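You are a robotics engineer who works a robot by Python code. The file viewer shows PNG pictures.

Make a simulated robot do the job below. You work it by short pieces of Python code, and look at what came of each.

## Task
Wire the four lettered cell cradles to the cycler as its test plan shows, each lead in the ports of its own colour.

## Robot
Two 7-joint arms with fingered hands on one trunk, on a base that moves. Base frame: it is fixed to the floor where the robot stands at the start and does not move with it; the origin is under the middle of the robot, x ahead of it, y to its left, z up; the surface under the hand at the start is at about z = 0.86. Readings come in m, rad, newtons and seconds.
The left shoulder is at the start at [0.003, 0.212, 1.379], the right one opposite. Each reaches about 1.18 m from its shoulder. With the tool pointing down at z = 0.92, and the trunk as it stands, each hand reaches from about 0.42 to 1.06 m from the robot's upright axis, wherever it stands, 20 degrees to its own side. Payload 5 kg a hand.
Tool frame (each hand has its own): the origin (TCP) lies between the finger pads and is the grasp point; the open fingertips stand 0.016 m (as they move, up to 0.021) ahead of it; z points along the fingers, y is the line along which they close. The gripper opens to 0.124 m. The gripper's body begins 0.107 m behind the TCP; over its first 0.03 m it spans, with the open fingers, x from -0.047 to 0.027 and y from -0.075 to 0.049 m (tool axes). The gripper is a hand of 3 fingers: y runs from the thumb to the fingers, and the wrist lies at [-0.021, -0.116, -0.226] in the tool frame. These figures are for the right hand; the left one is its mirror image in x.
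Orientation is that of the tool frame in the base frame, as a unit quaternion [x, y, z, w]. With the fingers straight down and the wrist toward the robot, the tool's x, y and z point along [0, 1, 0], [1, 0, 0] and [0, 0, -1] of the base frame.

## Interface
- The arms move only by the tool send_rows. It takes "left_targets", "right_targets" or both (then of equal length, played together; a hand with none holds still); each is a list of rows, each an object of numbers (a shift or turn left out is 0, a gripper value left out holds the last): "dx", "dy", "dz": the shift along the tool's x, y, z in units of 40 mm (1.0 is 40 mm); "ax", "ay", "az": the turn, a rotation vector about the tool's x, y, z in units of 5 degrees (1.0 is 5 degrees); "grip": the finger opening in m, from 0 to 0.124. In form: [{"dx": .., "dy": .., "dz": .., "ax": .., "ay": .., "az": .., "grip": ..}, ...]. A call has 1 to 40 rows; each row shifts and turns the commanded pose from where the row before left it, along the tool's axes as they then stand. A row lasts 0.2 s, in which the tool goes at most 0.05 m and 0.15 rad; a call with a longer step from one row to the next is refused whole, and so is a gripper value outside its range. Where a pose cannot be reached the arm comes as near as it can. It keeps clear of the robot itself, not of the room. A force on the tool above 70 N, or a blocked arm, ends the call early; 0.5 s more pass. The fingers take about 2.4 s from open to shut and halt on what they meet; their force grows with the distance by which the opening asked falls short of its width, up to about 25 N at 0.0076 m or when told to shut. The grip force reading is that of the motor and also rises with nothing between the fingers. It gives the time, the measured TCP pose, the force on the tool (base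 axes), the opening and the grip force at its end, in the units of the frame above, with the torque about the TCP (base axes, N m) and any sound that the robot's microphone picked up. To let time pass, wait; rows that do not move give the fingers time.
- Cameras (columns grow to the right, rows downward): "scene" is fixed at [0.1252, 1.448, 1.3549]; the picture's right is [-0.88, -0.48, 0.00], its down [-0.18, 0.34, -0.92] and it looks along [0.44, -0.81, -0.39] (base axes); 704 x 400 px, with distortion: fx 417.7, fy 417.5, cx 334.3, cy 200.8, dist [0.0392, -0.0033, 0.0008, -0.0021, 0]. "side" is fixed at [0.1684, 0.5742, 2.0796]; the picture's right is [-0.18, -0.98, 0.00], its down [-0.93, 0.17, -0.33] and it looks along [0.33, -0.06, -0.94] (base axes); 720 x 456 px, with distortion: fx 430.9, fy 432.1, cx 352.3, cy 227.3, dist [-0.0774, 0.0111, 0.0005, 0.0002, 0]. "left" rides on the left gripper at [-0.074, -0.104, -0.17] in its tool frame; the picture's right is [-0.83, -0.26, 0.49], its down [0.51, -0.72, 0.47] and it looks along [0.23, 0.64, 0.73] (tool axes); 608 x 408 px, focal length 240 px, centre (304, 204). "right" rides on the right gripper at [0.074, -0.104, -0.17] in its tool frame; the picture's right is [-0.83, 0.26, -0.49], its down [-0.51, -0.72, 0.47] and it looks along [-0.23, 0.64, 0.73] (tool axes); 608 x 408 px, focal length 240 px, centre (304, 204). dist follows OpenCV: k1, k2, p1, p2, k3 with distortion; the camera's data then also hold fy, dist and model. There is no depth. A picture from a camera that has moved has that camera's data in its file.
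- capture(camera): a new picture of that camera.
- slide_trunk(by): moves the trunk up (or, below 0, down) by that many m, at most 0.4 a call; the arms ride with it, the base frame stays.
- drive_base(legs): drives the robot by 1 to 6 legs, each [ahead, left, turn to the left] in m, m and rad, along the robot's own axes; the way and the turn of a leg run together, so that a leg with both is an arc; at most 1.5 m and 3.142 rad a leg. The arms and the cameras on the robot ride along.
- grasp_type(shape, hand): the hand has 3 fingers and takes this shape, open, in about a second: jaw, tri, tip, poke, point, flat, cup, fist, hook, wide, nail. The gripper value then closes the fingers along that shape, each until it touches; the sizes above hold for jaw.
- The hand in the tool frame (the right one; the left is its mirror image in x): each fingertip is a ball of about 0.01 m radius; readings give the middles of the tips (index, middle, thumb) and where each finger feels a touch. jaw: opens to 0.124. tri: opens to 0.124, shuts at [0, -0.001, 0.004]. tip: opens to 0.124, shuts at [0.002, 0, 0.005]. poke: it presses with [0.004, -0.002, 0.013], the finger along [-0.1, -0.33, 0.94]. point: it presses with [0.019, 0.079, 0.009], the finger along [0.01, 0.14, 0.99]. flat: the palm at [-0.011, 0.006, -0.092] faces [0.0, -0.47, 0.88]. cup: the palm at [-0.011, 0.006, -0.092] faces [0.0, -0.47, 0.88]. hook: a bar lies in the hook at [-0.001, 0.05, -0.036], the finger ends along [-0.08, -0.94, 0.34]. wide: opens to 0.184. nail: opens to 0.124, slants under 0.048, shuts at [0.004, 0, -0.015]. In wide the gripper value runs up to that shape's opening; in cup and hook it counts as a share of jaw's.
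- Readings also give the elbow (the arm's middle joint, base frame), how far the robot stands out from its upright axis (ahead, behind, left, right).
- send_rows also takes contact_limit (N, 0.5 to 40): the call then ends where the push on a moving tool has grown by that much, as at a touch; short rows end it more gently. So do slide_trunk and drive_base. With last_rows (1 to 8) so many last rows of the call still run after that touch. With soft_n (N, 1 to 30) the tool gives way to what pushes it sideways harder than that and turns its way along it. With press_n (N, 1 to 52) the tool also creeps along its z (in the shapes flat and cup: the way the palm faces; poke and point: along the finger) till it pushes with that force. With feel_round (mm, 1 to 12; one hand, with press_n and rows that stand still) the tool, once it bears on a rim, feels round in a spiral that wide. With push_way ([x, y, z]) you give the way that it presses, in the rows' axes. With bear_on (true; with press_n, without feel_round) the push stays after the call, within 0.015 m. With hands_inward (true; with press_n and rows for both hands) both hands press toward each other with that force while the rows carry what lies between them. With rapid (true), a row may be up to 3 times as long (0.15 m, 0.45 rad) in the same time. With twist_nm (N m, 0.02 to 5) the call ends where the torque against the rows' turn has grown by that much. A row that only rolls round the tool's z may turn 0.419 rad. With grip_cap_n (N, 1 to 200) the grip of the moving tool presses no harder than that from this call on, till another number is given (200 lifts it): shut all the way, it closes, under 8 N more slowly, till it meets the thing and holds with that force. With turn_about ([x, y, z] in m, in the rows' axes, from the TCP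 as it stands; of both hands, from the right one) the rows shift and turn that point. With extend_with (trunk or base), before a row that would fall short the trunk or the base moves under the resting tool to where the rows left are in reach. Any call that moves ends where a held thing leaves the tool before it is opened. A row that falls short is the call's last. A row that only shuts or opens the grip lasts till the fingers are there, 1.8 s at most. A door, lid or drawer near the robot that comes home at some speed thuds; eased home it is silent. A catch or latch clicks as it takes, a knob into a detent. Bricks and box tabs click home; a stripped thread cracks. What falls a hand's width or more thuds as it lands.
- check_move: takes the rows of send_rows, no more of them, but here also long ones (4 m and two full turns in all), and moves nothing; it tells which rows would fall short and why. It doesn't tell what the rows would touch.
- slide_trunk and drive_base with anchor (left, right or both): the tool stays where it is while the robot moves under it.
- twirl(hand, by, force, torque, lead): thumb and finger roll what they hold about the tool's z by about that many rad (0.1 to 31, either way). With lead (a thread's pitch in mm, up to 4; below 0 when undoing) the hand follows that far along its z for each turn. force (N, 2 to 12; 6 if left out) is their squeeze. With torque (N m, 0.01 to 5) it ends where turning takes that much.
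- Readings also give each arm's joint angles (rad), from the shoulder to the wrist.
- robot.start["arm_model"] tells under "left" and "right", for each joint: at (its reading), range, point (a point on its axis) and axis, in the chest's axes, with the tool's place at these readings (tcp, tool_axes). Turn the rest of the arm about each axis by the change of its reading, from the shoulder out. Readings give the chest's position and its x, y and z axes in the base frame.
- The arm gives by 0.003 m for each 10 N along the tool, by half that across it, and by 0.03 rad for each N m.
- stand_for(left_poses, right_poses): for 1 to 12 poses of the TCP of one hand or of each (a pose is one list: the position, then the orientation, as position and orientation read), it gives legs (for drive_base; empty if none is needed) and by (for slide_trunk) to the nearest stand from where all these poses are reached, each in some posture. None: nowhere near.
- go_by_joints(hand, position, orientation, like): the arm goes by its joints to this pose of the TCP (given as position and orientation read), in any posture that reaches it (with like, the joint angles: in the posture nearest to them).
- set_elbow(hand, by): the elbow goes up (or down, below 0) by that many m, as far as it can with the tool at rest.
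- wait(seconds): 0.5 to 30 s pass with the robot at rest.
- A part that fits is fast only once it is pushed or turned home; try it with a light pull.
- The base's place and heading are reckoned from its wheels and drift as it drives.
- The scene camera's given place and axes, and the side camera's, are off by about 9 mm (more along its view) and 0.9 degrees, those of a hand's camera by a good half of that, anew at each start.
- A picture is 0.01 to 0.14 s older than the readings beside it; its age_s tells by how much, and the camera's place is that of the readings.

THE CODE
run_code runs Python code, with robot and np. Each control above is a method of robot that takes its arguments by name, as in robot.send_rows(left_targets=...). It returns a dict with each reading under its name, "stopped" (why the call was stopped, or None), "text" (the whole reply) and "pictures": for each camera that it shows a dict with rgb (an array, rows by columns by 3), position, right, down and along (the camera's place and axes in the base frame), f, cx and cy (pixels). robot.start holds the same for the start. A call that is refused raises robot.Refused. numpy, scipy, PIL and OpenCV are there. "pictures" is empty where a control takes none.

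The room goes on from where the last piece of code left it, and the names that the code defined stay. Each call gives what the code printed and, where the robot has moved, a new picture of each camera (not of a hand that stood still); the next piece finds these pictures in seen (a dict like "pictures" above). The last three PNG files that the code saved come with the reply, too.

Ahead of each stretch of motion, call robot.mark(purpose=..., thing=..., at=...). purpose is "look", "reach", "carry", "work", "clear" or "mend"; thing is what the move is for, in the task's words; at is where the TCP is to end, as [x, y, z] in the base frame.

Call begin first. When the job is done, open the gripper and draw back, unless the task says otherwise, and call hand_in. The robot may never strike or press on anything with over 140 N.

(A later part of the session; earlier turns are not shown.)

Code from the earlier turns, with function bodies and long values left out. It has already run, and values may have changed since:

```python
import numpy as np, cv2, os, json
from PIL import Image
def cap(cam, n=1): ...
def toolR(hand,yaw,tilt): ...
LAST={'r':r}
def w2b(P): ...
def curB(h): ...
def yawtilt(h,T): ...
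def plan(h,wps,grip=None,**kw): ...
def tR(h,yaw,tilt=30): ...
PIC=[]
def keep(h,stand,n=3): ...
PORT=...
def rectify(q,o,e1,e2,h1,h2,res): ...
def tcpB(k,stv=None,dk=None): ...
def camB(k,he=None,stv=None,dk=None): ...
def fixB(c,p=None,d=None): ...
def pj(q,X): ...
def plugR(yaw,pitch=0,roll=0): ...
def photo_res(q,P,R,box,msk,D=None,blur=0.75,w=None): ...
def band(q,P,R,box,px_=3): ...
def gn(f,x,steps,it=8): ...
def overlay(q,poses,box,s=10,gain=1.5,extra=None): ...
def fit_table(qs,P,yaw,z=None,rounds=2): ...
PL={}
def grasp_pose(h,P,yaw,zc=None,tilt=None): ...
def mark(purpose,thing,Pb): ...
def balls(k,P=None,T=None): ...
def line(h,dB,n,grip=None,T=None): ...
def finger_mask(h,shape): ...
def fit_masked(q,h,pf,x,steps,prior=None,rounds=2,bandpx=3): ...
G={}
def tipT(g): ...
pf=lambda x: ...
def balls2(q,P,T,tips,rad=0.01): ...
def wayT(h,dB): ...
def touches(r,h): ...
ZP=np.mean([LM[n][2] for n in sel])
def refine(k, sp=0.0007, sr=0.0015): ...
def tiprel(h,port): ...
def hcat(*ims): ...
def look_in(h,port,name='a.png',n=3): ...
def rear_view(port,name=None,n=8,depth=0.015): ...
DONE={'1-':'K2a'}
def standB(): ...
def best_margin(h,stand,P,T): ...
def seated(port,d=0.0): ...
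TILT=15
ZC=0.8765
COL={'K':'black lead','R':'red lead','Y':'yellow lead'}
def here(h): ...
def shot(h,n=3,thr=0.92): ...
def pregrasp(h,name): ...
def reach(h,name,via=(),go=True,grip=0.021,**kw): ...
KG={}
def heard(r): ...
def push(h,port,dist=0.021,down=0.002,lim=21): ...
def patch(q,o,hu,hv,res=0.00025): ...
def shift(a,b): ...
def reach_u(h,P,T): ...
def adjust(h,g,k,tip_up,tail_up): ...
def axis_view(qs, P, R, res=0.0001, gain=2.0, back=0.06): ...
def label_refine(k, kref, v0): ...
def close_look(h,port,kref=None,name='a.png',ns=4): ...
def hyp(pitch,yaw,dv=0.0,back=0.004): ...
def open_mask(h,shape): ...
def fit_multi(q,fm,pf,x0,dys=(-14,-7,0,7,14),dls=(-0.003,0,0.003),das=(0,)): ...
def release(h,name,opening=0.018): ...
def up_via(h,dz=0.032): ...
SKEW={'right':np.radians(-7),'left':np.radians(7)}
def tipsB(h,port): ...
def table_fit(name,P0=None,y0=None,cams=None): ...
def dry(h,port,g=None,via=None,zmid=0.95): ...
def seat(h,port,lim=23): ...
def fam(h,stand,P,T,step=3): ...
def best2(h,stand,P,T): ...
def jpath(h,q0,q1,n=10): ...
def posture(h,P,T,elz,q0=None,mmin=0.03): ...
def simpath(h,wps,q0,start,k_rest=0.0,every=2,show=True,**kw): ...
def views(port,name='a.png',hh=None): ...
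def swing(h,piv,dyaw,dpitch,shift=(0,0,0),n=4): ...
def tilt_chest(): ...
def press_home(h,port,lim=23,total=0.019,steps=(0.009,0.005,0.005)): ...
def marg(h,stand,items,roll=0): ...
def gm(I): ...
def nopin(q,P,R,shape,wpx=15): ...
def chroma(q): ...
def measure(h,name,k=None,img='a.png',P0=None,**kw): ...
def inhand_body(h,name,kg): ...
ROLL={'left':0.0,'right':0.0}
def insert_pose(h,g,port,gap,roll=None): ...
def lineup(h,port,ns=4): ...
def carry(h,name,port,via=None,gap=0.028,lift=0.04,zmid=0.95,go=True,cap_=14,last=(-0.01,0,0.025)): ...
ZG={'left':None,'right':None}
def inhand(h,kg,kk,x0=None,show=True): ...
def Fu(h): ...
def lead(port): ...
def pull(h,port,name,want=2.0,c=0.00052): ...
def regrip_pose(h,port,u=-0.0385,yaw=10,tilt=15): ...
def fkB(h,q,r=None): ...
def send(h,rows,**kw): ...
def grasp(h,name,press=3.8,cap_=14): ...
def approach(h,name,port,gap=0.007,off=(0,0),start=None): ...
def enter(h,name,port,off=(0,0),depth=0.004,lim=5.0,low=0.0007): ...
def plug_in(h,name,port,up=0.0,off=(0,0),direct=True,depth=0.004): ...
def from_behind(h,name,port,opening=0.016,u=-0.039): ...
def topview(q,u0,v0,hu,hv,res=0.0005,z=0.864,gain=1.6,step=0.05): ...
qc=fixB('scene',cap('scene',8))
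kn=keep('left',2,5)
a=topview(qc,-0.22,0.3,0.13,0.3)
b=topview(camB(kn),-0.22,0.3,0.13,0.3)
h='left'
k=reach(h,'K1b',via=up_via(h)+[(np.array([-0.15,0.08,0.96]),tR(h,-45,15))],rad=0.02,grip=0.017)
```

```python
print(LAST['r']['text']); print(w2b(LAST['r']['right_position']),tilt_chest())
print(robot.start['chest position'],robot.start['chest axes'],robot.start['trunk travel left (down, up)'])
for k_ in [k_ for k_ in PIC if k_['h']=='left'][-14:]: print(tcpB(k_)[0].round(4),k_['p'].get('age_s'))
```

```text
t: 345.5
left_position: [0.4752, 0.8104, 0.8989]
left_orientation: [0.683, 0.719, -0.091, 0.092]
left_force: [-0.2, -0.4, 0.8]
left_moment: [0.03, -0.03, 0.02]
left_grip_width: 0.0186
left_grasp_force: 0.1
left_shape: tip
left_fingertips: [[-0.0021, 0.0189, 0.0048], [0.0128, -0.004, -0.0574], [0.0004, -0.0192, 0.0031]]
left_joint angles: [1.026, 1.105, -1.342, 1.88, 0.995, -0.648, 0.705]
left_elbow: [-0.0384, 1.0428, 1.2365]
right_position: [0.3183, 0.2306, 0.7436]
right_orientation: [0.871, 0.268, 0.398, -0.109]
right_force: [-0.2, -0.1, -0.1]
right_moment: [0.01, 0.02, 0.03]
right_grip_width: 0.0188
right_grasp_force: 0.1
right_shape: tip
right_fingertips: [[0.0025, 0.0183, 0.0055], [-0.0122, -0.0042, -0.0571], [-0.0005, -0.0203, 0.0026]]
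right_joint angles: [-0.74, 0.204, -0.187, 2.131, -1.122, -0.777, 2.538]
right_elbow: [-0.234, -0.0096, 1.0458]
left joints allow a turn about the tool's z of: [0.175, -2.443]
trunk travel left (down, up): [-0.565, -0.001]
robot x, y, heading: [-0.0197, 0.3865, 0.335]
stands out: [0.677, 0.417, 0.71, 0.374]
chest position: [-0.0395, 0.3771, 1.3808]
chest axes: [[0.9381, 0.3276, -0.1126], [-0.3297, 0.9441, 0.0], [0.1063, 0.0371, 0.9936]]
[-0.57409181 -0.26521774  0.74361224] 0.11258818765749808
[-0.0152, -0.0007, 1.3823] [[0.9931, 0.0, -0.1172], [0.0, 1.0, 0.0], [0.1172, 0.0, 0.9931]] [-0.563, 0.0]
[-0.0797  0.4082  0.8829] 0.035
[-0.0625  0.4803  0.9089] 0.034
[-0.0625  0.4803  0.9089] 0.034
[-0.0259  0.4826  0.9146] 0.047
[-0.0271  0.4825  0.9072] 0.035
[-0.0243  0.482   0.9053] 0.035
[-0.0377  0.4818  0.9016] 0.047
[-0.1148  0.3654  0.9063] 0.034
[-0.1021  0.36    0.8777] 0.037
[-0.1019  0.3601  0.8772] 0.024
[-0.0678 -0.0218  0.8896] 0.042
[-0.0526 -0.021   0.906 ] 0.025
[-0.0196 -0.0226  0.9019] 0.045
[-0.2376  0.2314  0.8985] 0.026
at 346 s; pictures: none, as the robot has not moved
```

```python
def grasp(h,name,press=3.8,cap_=14,side=0.0):
    P,y=PL[name][:2]; Pg,Tg=grasp_pose(h,P,y+SKEW[h],zc=ZC+0.0003); ZG[h]=None; Pg=Pg+Tg[:,1]*side
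    mark('reach',COL[name[0]],Pg+[0,0,-0.003]); Pc_,Tc_=here(h)
    wps=[(Pg,Tg)] if Pc_[2]>0.906 else [(Pg+[0,0,min(0.012,Pc_[2]-Pg[2]-0.003)],Tg),(Pg,Tg)]
    r=send(h,plan(h,wps,start=(Pc_,Tc_),vmax=0.02,vend=0.004,rad=0.005))
    dz=float(np.clip(0.8786-curB(h)[0][2],-0.006,0.0)) if r[h+'_force'][2]<1.5 else 0.0
    r=send(h,line(h,[0,0,dz],1)+[{}]*3+[dict(grip=0.0),{},{}],press_n=press,push_way=wayT(h,[0,0,-1]),grip_cap_n=cap_)
    if r[h+'_grasp_force']<10: r=send(h,[dict(grip=0.0),{},{}],grip_cap_n=cap_)
    touches(r,h); KG[h]=shot(h,2); G[h]=inhand_body(h,name,KG[h]); return r[h+'_grasp_force']>7 and r[h+'_grip_width']>0.002
def carry(h,name,port,via=None,gap=0.028,lift=0.04,zmid=0.95,go=True,cap_=14,last=(-0.01,0,0.025),first=(),dz=0.006):
    Pi,Ti=insert_pose(h,G[h],port,gap); Pi=Pi+[0,0,dz]; Pc_,Tc_=here(h)
    if via is None:
        y0=yawtilt(h,Tc_)[0]; yi=yawtilt(h,Ti)[0]
        via=[(np.array([min((Pc_[0]+Pi[0])/2,-0.1),Pc_[1]*0.4+Pi[1]*0.6,max(zmid,Pi[2]+0.025)]),toolR(h,0.4*y0+0.6*yi,np.radians(TILT)))]
    f=[(Pc_+np.array(d),Tc_) for d in first]; top=(f[-1][0] if f else Pc_)*[1,1,0]+[0,0,Pc_[2]+lift]
    rows=plan(h,f+[(top,Tc_)]+list(via)+([(Pi+last,Ti)] if last is not None else [])+[(Pi,Ti)],start=(Pc_,Tc_),rad=0.016 if f else 0.022,wmax=0.125,vmax=0.035)
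    c=robot.check_move(**{h+'_targets':rows[:40]})
    if not c['text'].startswith('every row is in reach') or not go or len(rows)>40: print(len(rows),c['text']); return None
    mark('carry',COL[name[0]],Pi); r=send(h,rows,grip_cap_n=cap_); touches(r,h)
    if r['stopped']: return None
    return lineup(h,port)
h='left'; ROLL[h]=np.radians(-12)
via=[(np.array([-0.19,0.10,0.96]),tR(h,-60,15)),(np.array([-0.14,-0.02,0.965]),plugR(0,0,np.radians(-6))@tR(h,-15,15))]
dry(h,'3-',via=via)
ok=grasp(h,'K1b',side=-0.0018)
P_,T_=tcpB(KG[h]); g=G[h]
Image.fromarray(overlay(camB(KG[h]),[(P_+T_@g[0],T_@g[1])],(280,235,360,290),11,gain=1.8)).save('b.png')
if ok and 0.0035<LAST['r']['left_grip_width']<0.009 and abs(P_[2]-0.8772)<0.0016: k=carry(h,'K1b','3-',via=via,first=[(0.006,0.012,0.014)],lift=0.05)
```

```text
24 every row is in reach
left fingertips at the last pose, as now bent (base frame): [[0.779, 0.624, 0.893], [0.76, 0.601, 0.953], [0.795, 0.59, 0.902]]
t 346.6 left stopped None | B [-0.2373  0.2211  0.8799] yaw -108.8 tilt 15.4 roll -0.0 | F [-0.8  0.4  1.1] w 0.0185 gf 0.0 | q [1.016, 1.073, -1.358, 1.841, 1.026, -0.611, 0.634] el [-0.64  0.61  1.22]
    left_touch: [[-0.0008, 0.0263, 0.0072], -, -] / left joints allow a turn about the tool's z of: [0.175, -2.618]
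t 348.6 left stopped None | B [-0.2375  0.219   0.8771] yaw -108.6 tilt 15.4 roll -0.1 | F [ 1.3 -0.  -0.2] w 0.0065 gf 6.0 | q [1.012, 1.072, -1.356, 1.84, 1.023, -0.611, 0.634] el [-0.64  0.61  1.22]
    left_touch: [[-0.0019, 0.0061, 0.0045], -, [-0.0007, -0.0082, 0.0042]] / left joints allow a turn about the tool's z of: [0.175, -2.618]
t 349.5 left stopped None | B [-0.2374  0.219   0.8772] yaw -108.7 tilt 15.4 roll -0.0 | F [ 0.1 -0.6  0.1] w 0.0054 gf 6.1 | q [1.012, 1.072, -1.356, 1.84, 1.023, -0.609, 0.634] el [-0.64  0.61  1.22]
    left_touch: [[-0.0022, 0.0055, 0.0049], -, [0.0009, -0.0083, 0.0047]] / left joints allow a turn about the tool's z of: [0.175, -2.618]
   tips [-0.0036, 0.0135, 0.0054] [-0.0003, -0.0163, 0.0045] mid [0.0126, -0.0032, -0.0694] | tip z [np.float64(0.873), np.float64(0.873)] touch z [np.float64(0.8731), None, np.float64(0.8724)]
   refine n=5 [ 0.4 -0.2 -0.4 -0.2  0.5  0.4] rms px 0.06
   in hand [-0.0029  0.0045  0.0131] skew -22.9 tip [-0.0273 -0.0062  0.0198] rms 5.6 tcp z 0.8774 chest 0.1125
at 350 s; pictures: scene, left, side, b.png
```

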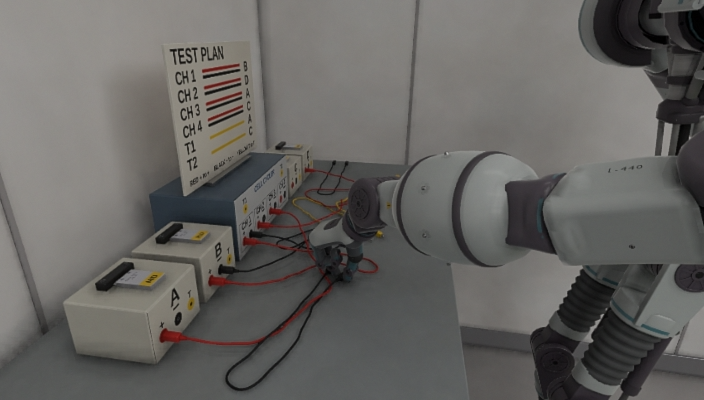

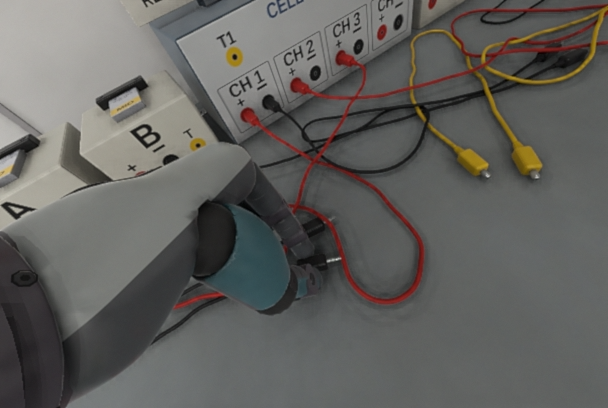

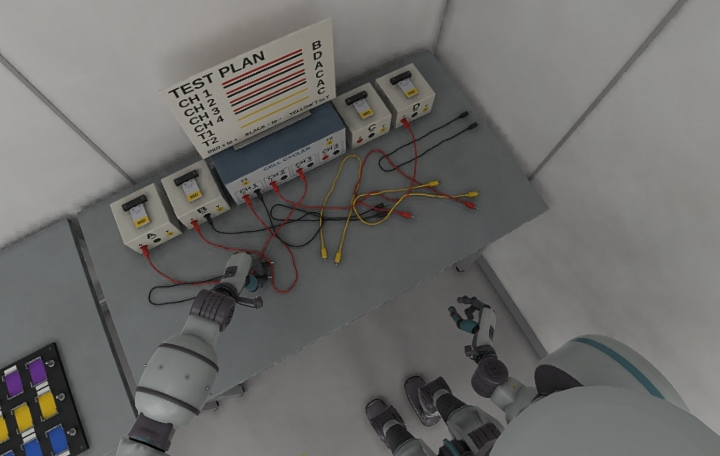

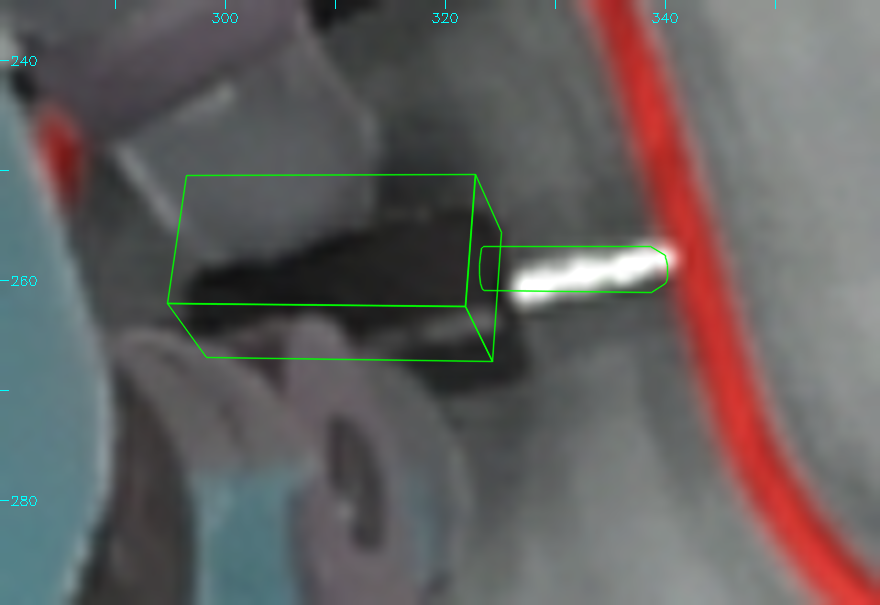

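```python
h='left'
G[h]=inhand(h,KG[h],KG[h])
sk=np.degrees(yawtilt(h,insert_pose(h,G[h],'3-',0,roll=0)[1])[0]); print(sk)
if 3<sk<15: k=carry(h,'K1b','3-',via=via,first=[(0.006,0.012,0.014)],lift=0.05)
```

```text
in hand [-0.0032 -0.001   0.0132] skew -9.2 tip [-0.0294 -0.0054  0.0204] rms 14.6 [14.3 14.3 14.3 20.4 14.3] tcp z at grasp 0.8774
9.230391849234557
t 354.5 left stopped None | B [-0.0639 -0.061   0.9081] yaw 9.1 tilt 13.7 roll -11.7 | F [ 0.1  0.1 -0.1] w 0.0072 gf 6.3 | q [1.079, -0.017, -1.0, 1.038, 0.332, -1.92, 2.553] el [-0.44  0.17  1.12]
    left_touch: [[-0.0014, 0.0052, 0.0048], -, [-0.0022, -0.0086, 0.0036]] / left joints allow a turn about the tool's z of: [6.283, -0.873]
   tips [-0.0032, 0.0118, 0.0047] [-0.001, -0.0161, 0.0038] mid [0.013, -0.003, -0.0708] | tip z [np.float64(0.902), np.float64(0.908)] touch z [np.float64(0.9028), None, np.float64(0.9069)]
   refine n=1 [-0.1  0.1  0.3  0.6  0.6  0. ] rms px 0.02
   in hand [-0.004  -0.0011  0.0134] skew -6.5 tip [-0.0303 -0.0042  0.0207] rms 6.1 [5.1 5.1 5.1 7.8 5.1] tcp z at grasp 0.8774
   tip moved in hand [-1.   1.2  0.3] tip-port [-28.    2.    3.3] ['T2'] chest 0.1127
at 354 s; pictures: scene, left, side, a.png
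```

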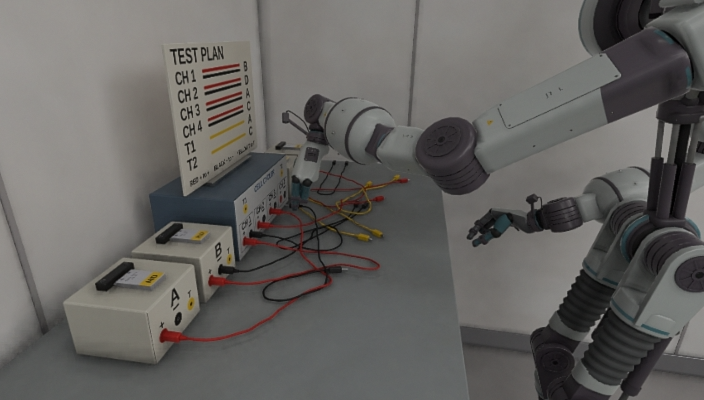

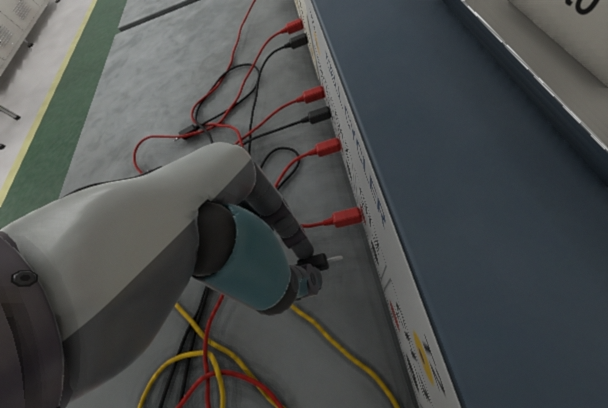

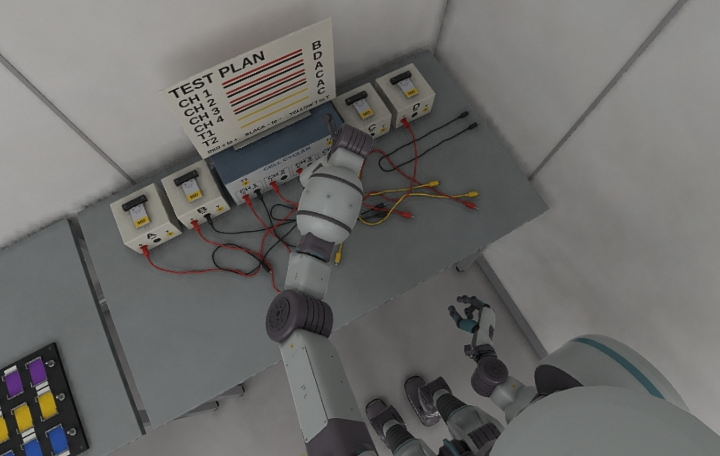

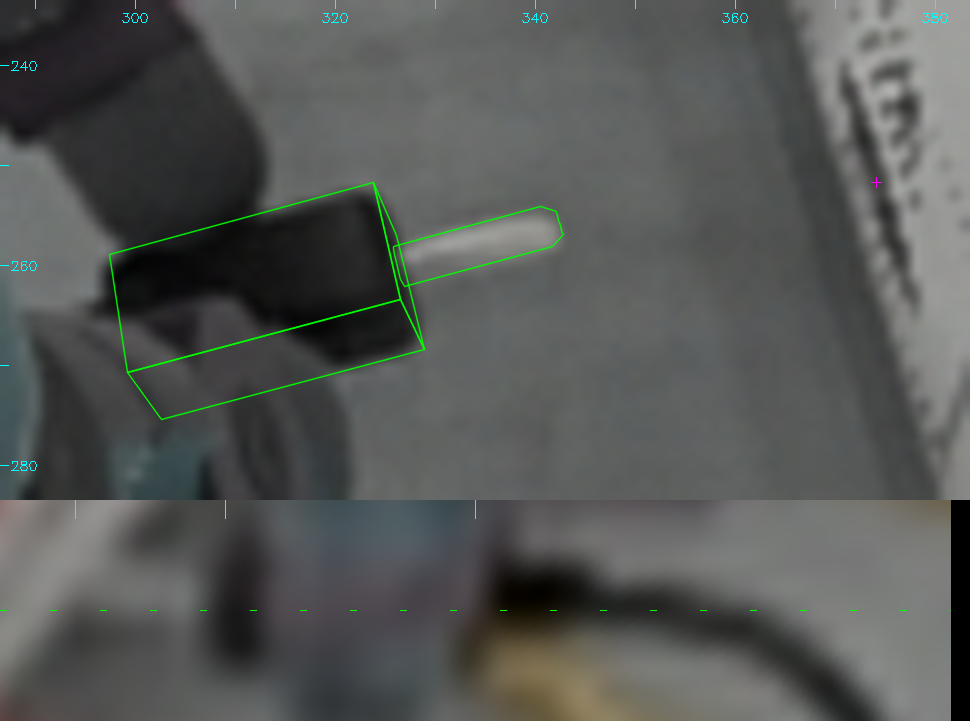

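```python
def pull(h,port,name,want=2.5,c=0.00042):
    d=(want-Fu(h))*c; mark('work',COL[name[0]],curB(h)[0]+[-d,0,0]); up=0.0005*np.clip(LAST['r'][h+'_force'][2],0,4)
    r=send(h,line(h,[-d,-lead(port)*0.7,up],max(2,int(d/0.003)))+[{},{}]); print('   pull %.1f N'%Fu(h))
    if Fu(h)<1.5 and not heard(r):
        r=send(h,line(h,[-(4-Fu(h))*0.0005,0,0],2)+[{},{}]); print('   pull %.1f N'%Fu(h))
    if Fu(h)>1.5 and not heard(r): DONE[port]=name; return True
    return False
h='left'
ok=plug_in(h,'K1b','3-',up=0.0005,depth=0.0038)
```

```text
t 355.5 left stopped None | B [-0.0405 -0.0611  0.9034] yaw 6.8 tilt 14.3 roll -11.7 | F [-0.4  0.7  0.1] w 0.0073 gf 6.3 | q [1.117, -0.03, -1.035, 0.955, 0.356, -1.845, 2.52] el [-0.43  0.16  1.14]
    left_touch: [[-0.0025, 0.0043, 0.0045], -, [-0.0015, -0.0076, 0.0044]] / left joints allow a turn about the tool's z of: [6.283, -0.873]
   tip [-5.5  0.2 -1.1] chest 0.1127
t 357.4 left stopped None | B [-0.0313 -0.0604  0.9047] yaw 6.8 tilt 14.3 roll -11.7 | F [-3.2  0.3 -0.2] w 0.0071 gf 10.5 | q [1.157, -0.031, -1.089, 0.908, 0.419, -1.81, 2.532] el [-0.43  0.16  1.15]
    left_touch: [[-0.0027, 0.0053, 0.0046], -, [-0.001, -0.0077, 0.0034]] / left joints allow a turn about the tool's z of: [4.538, -0.873]
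   tip [3.7 0.8 0.2]
t 358.8 left stopped None | B [-0.026  -0.0622  0.9041] yaw 6.9 tilt 14.3 roll -11.6 | F [-7.5  1.1  1.9] w 0.0055 gf 14.1 | q [1.211, -0.026, -1.201, 0.866, 0.538, -1.766, 2.573] el [-0.42  0.16  1.17]
    left_touch: [[-0.0024, 0.0058, 0.0048], -, [-0.0013, -0.0071, 0.0047]] / left joints allow a turn about the tool's z of: [4.189, -0.698]
   tip [ 9.  -0.8 -0.4] chest 0.1119
t 360.7 left stopped None | B [-0.0152 -0.0611  0.9033] yaw 7.1 tilt 14.2 roll -11.9 | F [-18.2  -0.    5.8] w 0.0055 gf 22.3 | q [1.314, -0.033, -1.417, 0.787, 0.773, -1.676, 2.62] el [-0.4   0.15  1.21]
    left_touch: [[-0.0016, 0.0061, 0.0056], -, [0.0043, -0.0058, 0.0025]] / left joints allow a turn about the tool's z of: [4.014, -0.524] / heard: snap
   tip [19.7  0.3 -1.3] fingers [[-12.3, 14.0, 3.8], [-17.9, -12.4, 8.9]] chest 0.1104
t 362.0 left stopped None | B [-0.0215 -0.0609  0.9027] yaw 7.7 tilt 13.7 roll -12.0 | F [-13.8   0.4  -2.2] w 0.0059 gf 21.8 | q [1.307, -0.016, -1.412, 0.829, 0.773, -1.696, 2.642] el [-0.4   0.16  1.21]
    left_touch: [[-0.0167, 0.007, 0.0097], -, [-0.0018, -0.0067, 0.0025]] / left joints allow a turn about the tool's z of: [4.189, -0.698]
   pull -13.8 N
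t 363.2 left stopped None | B [-0.0232 -0.0618  0.9023] yaw 7.0 tilt 14.6 roll -11.9 | F [4.5 0.8 0.8] w 0.0062 gf 22.1 | q [1.302, -0.002, -1.414, 0.866, 0.761, -1.702, 2.656] el [-0.4   0.17  1.21]
    left_touch: [[-0.0022, 0.0058, 0.0053], -, [0.0021, -0.007, 0.0034]] / left joints allow a turn about the tool's z of: [4.363, -0.698]
   pull 4.5 N
SEATED
at 363 s; pictures: scene, left, side
```

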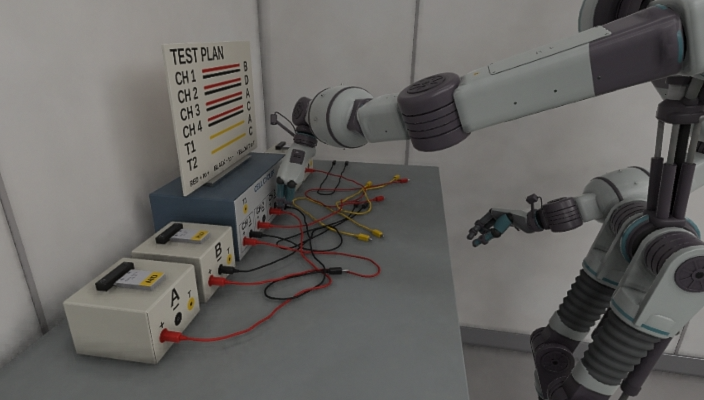

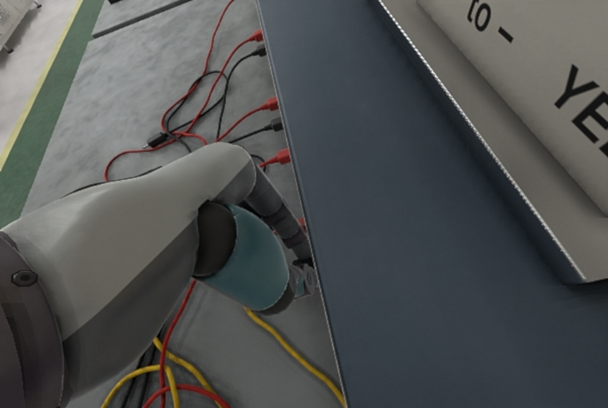

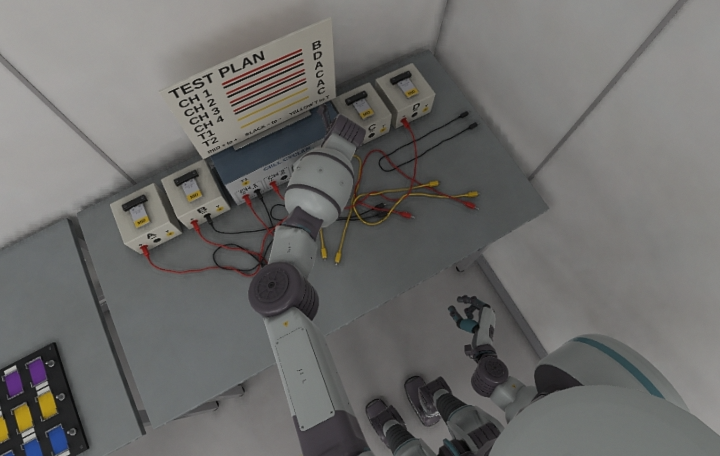

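```python
qc=fixB('scene',cap('scene',8)); kn=keep('left',2,5); kn['obs']={}
a=topview(qc,-0.19,0.25,0.13,0.24,res=0.0004); b=topview(camB(kn),-0.19,0.25,0.13,0.24,res=0.0004,gain=1.2)
Image.fromarray(np.vstack([a,b])).save('a.png')
Image.fromarray(overlay(qc,[],(255,235,390,310),8,gain=1.8)).save('b.png')
```

```text
at 363 s; pictures: a.png, b.png
```

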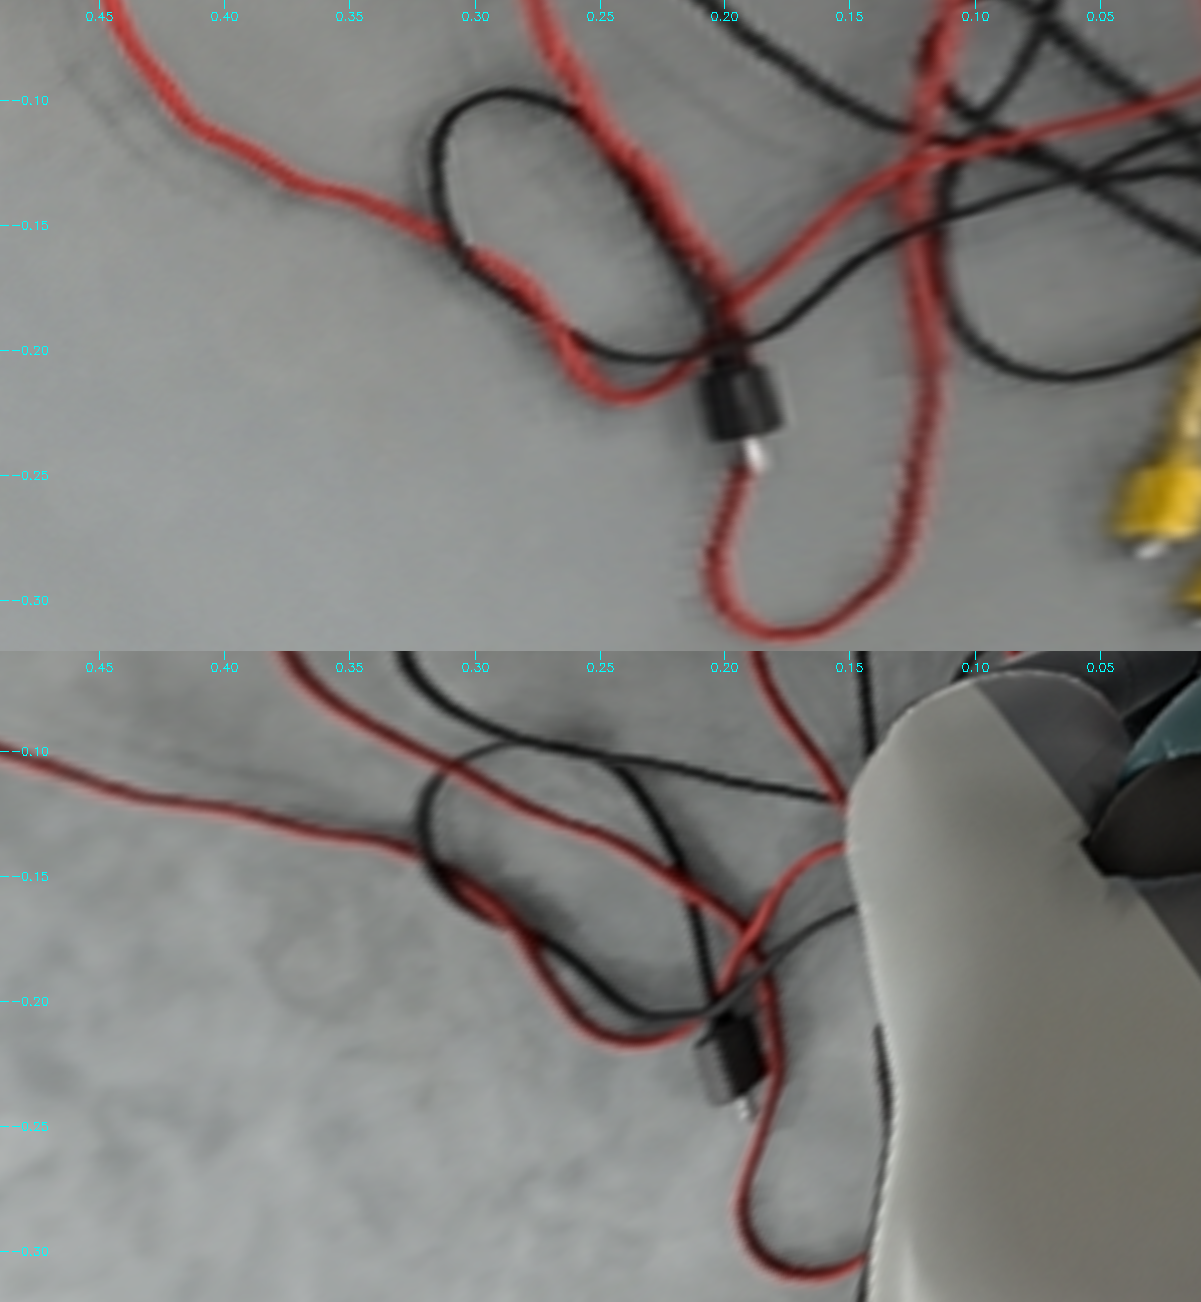

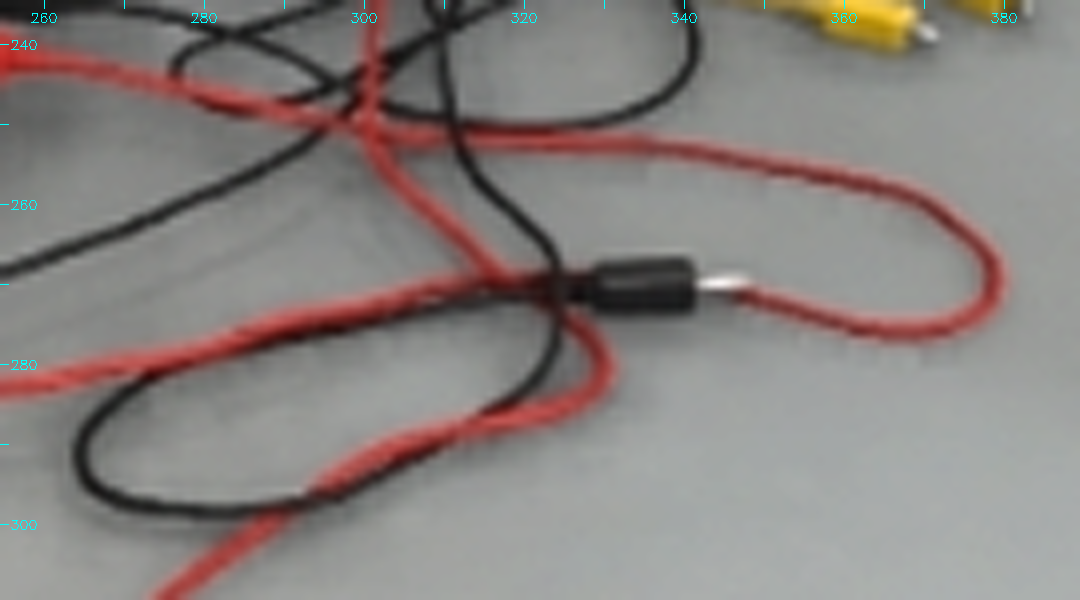

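```python
h='left'
release(h,'K1b',0.015); ROLL[h]=0.0
Tw=tR(h,-88,15); Pw=np.array([-0.204,0.238,0.925])
rows=plan(h,up_via(h,0.028)+[(np.array([-0.15,0.07,0.965]),tR(h,-35,15)),(Pw+[0,0,0.02],Tw),(Pw,Tw)],rad=0.02)
rows[5]['grip']=0.011
c=robot.check_move(left_targets=rows); print(len(rows),c['text'])
if c['text'].startswith('every row'):
    mark('mend',COL['K'],Pw); r=send(h,rows); k=shot(h,5)
    qc=fixB('scene',cap('scene',6))
    Image.fromarray(topview(camB(k),-0.2,0.21,0.08,0.12,res=0.00025,gain=1.3,step=0.02,z=0.868)).save('a.png')
    Image.fromarray(overlay(qc,[],(285,250,365,300),13,gain=1.8)).save('b.png')
```

```text
t 365.2 left stopped None | B [-0.0221 -0.062   0.9036] yaw 6.9 tilt 14.7 roll -11.7 | F [ 0.3 -3.4  2. ] w 0.0181 gf 0.0 | q [1.302, -0.003, -1.414, 0.864, 0.759, -1.702, 2.655] el [-0.4   0.17  1.2 ]
    left_touch: [[-0.0024, 0.0318, -0.0064], -, -] / left joints allow a turn about the tool's z of: [4.189, -0.698]
18 every row is in reach
left fingertips at the last pose, as now bent (base frame): [[0.519, 0.829, 0.92], [0.489, 0.855, 0.989], [0.485, 0.823, 0.921]]
t 369.8 left stopped None | B [-0.2065  0.2383  0.923 ] yaw -88.2 tilt 15.6 roll -0.3 | F [-0.2  0.4 -0.2] w 0.0095 gf 0.0 | q [1.419, 1.087, -1.787, 1.915, 0.7, -0.679, 1.379] el [-0.61  0.61  1.3 ]
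    left joints allow a turn about the tool's z of: [0.349, -2.269]
   refine n=6 [ 0.3  0.1 -0.6 -0.6  0.3  0. ] rms px 0.05
at 370 s; pictures: scene, left, side, a.png, b.png
```

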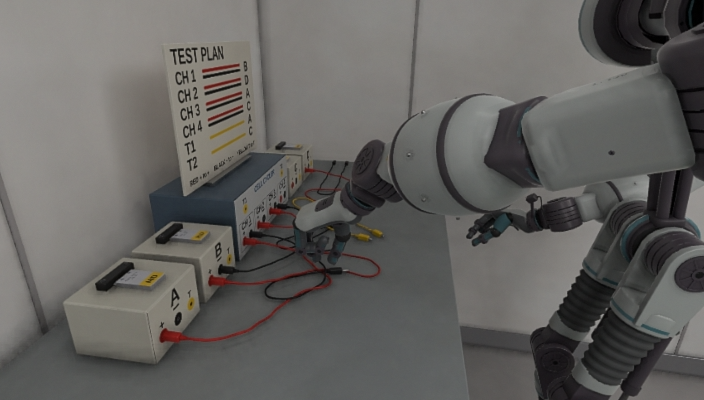

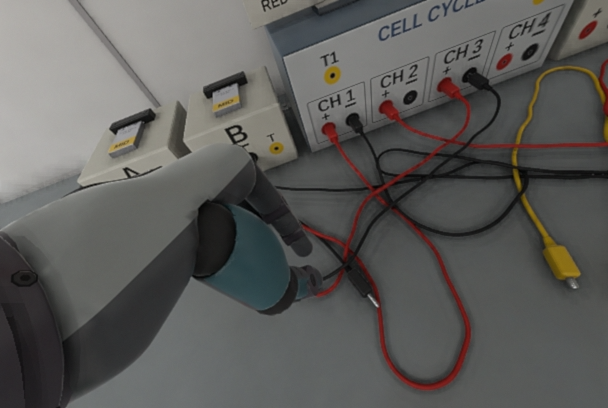

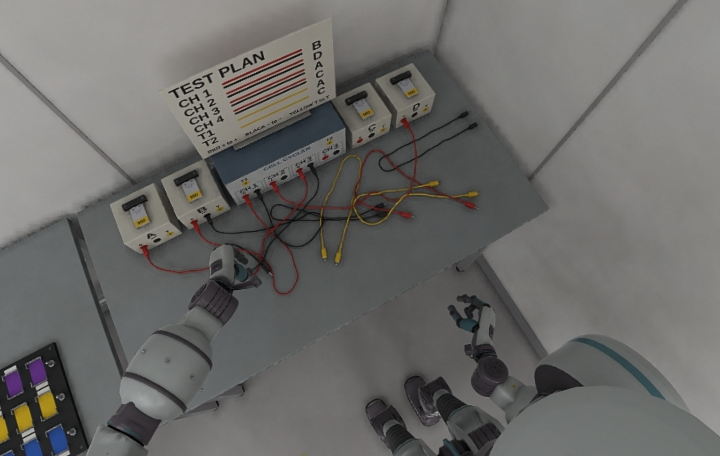

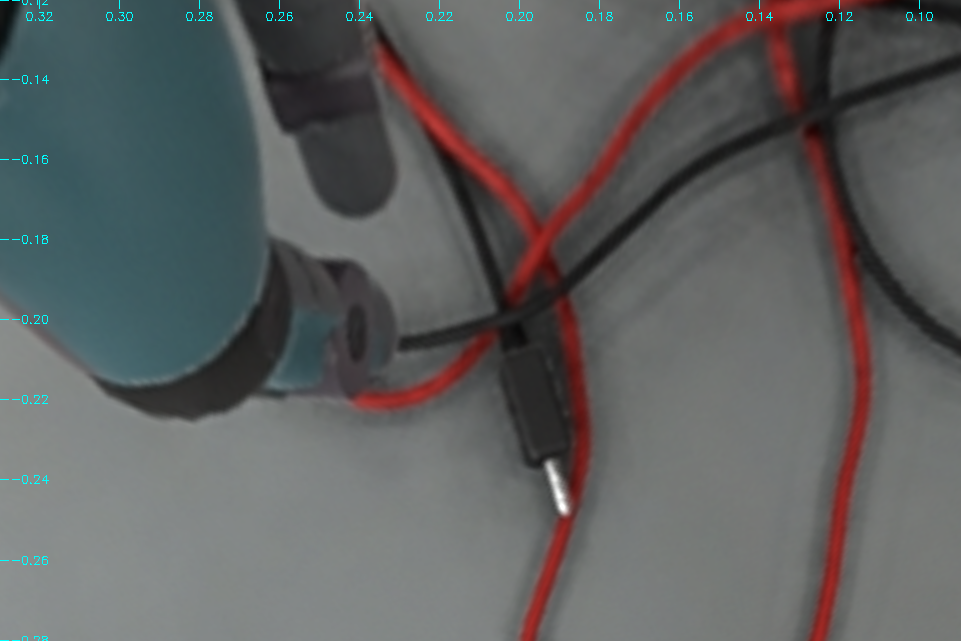

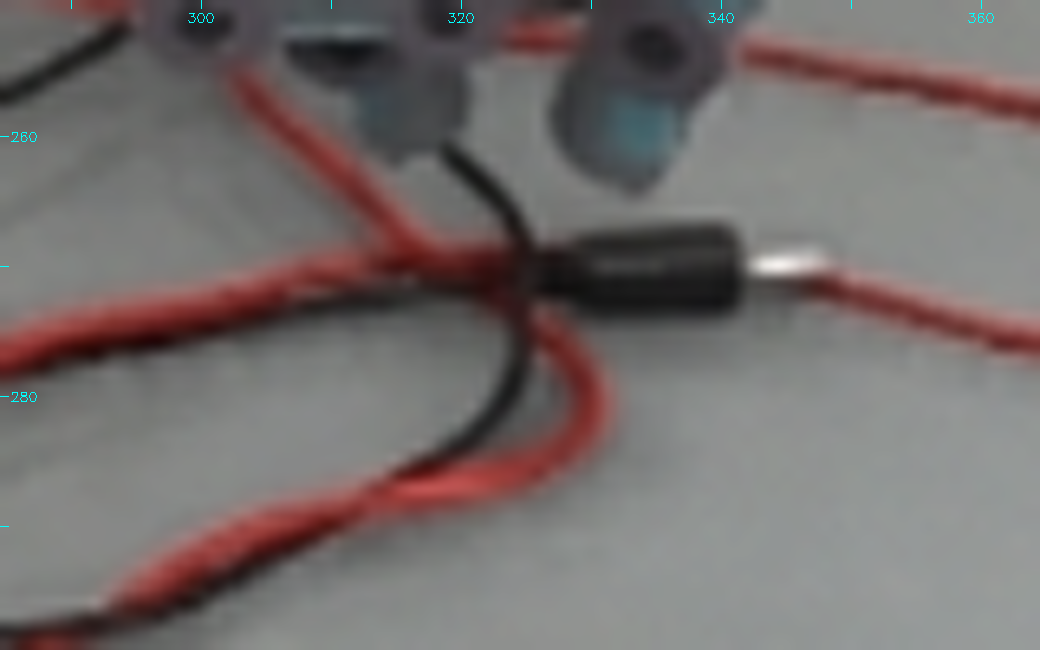

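```python
h='left'
Tg=tR(h,-62,15); Pg=np.array([-0.1612,0.151,0.8732])-Tg@np.array([-0.0015,-0.002,0.004])
mark('mend',COL['K'],Pg)
r=send(h,plan(h,[(Pg-0.022*Tg[:,2],Tg)],start=here(h),vmax=0.025,wmax=0.1,rad=0.01))
k=shot(h,4)
P_,T_=tcpB(k); tips=[Pg+Tg@np.array(t) for t in np.array(r['left_fingertips'])[[0,2]]]
c=pj(camB(k),np.array([-0.1612,0.151,0.8686]))[0]
Image.fromarray(overlay(camB(k),[],(c[0]-55,c[1]-45,c[0]+55,c[1]+35),9,gain=1.5,extra=[np.array([[-0.1612,0.151,0.8686]])]+[t[None] for t in tips])).save('a.png')
```

```text
t 371.7 left stopped None | B [-0.1625  0.1605  0.8964] yaw -61.9 tilt 14.6 roll 0.2 | F [0.7 0.3 0.3] w 0.0095 gf 0.0 | q [1.314, 0.826, -1.688, 1.857, 0.482, -1.152, 1.934] el [-0.52  0.53  1.25]
    left joints allow a turn about the tool's z of: [6.283, -1.745]
   refine n=4 [-0.1 -0.2  0.7 -0.8 -0.3  0.6] rms px 0.07
at 372 s; pictures: scene, left, side, a.png
```

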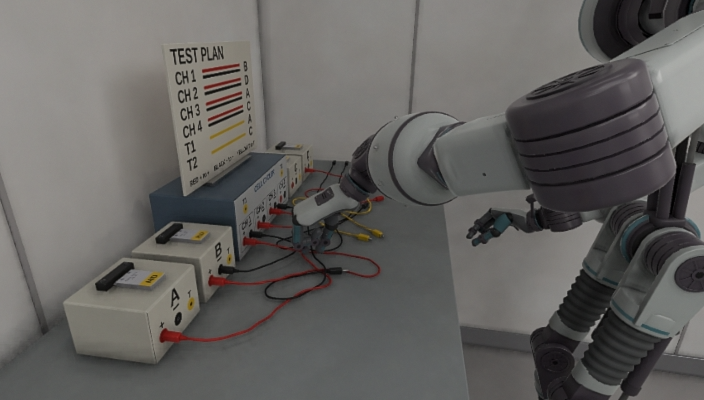

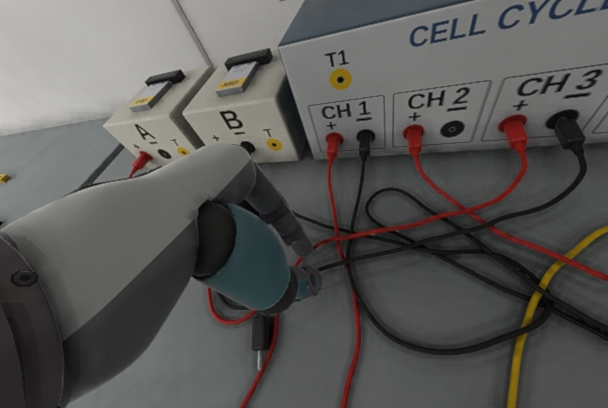

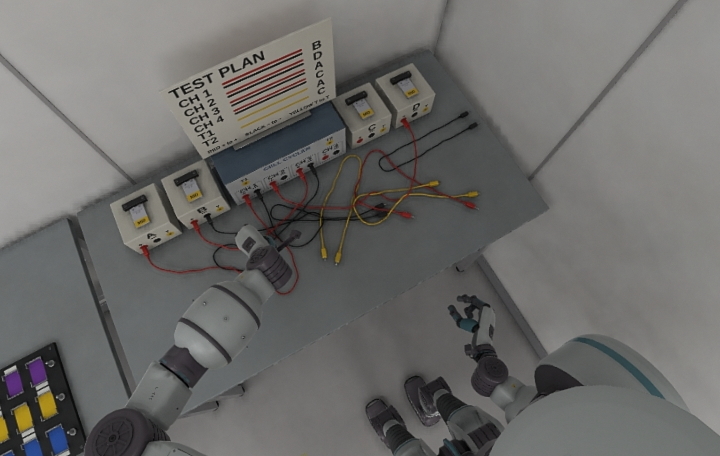

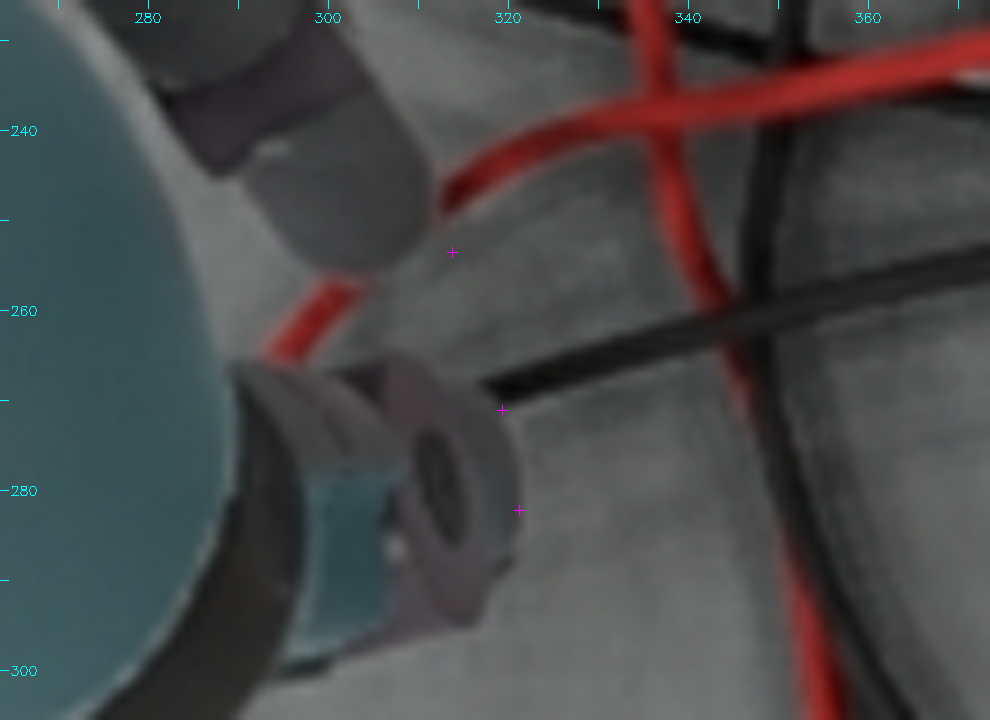

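```python
h='left'
Pg2=Pg+Tg[:,1]*0.0005; Pg2[2]=0.8785
r=send(h,plan(h,[(Pg2,Tg)],start=here(h),vmax=0.015,vend=0.004)+[dict(grip=0.0),{},{}],grip_cap_n=14); touches(r,h)
k=shot(h,4); qc=fixB('scene',cap('scene',4))
Image.fromarray(hcat(overlay(camB(k),[],(265,225,365,300),8,gain=1.6),overlay(qc,[],(285,235,355,290),11,gain=1.8))).save('a.png')
```

```text
t 374.0 left stopped None | B [-0.1601  0.1551  0.8794] yaw -62.0 tilt 15.0 roll -0.1 | F [ 0.5 -0.6 -0.5] w 0.0003 gf 13.9 | q [1.286, 0.808, -1.684, 1.829, 0.457, -1.133, 1.946] el [-0.52  0.53  1.24]
    left joints allow a turn about the tool's z of: [6.283, -1.745]
   tips [-0.0082, 0.0072, 0.0058] [-0.0032, -0.01, 0.0052] mid [0.0131, -0.0038, -0.0601] | tip z [np.float64(0.8759), np.float64(0.8752)] touch z None
   refine n=5 [ 0.8 -0.2  0.6 -0.7 -0.4  0.5] rms px 0.07
at 374 s; pictures: scene, left, side, a.png
```

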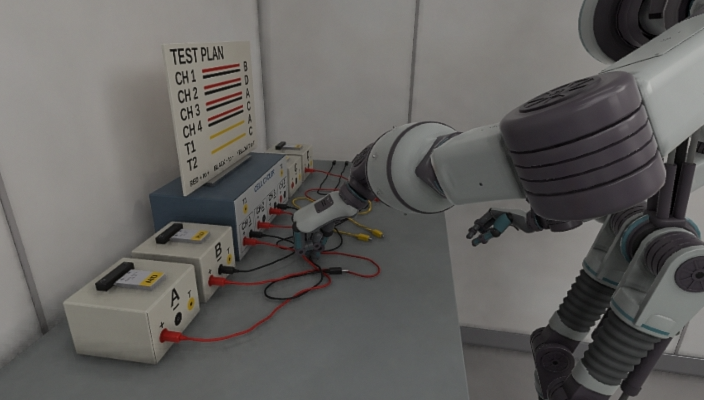

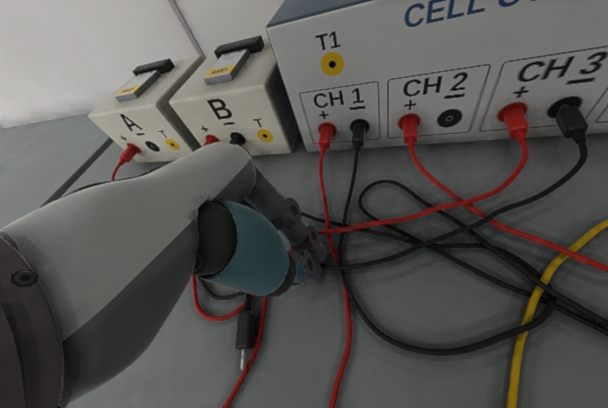

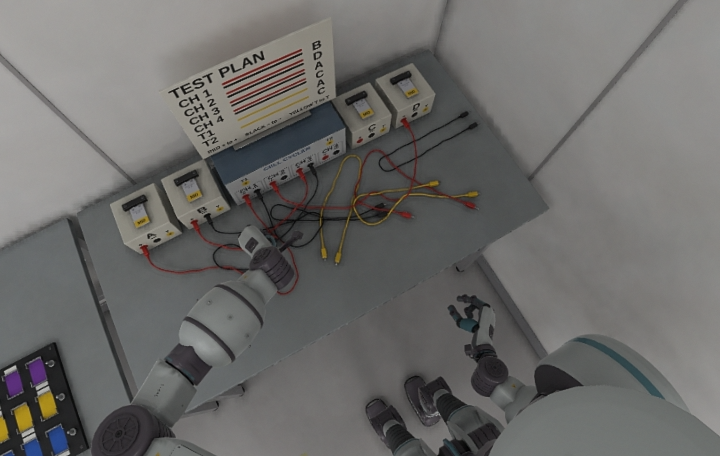

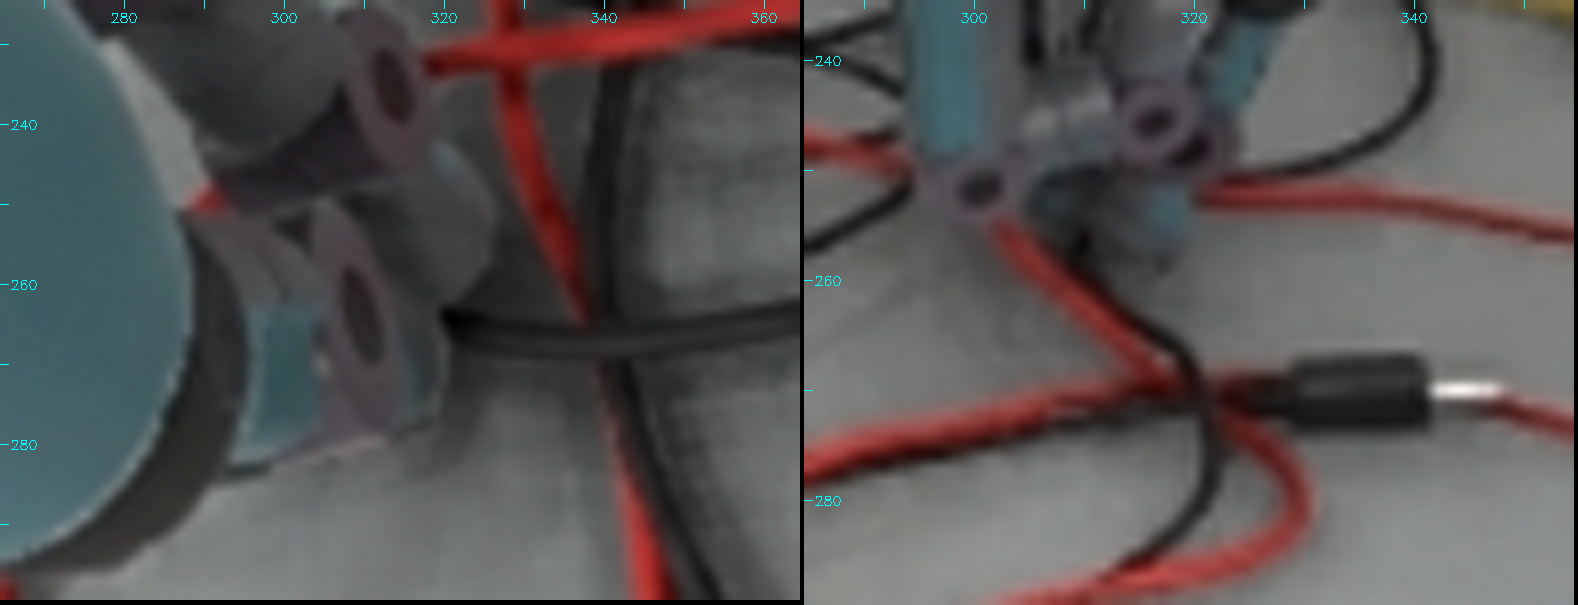

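```python
h='left'
r=send(h,[dict(grip=0.010)]); touches(r,h)
k=shot(h,4); qc=fixB('scene',cap('scene',4)); P_,T_=tcpB(k); m=P_+T_@np.array(r['left_fingertips'])[[0,2]].mean(0)
ex=[np.array([[m[0],m[1],z]]) for z in(0.8725,0.8685,0.8645)]
Image.fromarray(hcat(overlay(camB(k),[],(275,235,355,295),10,gain=1.6,extra=ex),overlay(qc,[],(285,235,345,285),12,gain=1.8,extra=ex))).save('a.png'); print(m)
```

```text
t 375.4 left stopped None | B [-0.1601  0.1549  0.8794] yaw -62.0 tilt 15.0 roll -0.1 | F [ 0.8 -0.4  0.1] w 0.0113 gf 0.0 | q [1.286, 0.808, -1.684, 1.829, 0.457, -1.131, 1.946] el [-0.52  0.53  1.24]
    left joints allow a turn about the tool's z of: [6.283, -1.745]
   tips [-0.0026, 0.0146, 0.0041] [0.0002, -0.0165, 0.0042] mid [0.0123, -0.0047, -0.0566] | tip z [np.float64(0.8761), np.float64(0.8753)] touch z None
   refine n=5 [ 0.8 -0.2  0.5 -0.7 -0.3  0.4] rms px 0.07
[-0.16095476  0.15212086  0.87637113]
at 375 s; pictures: scene, left, side, a.png
```

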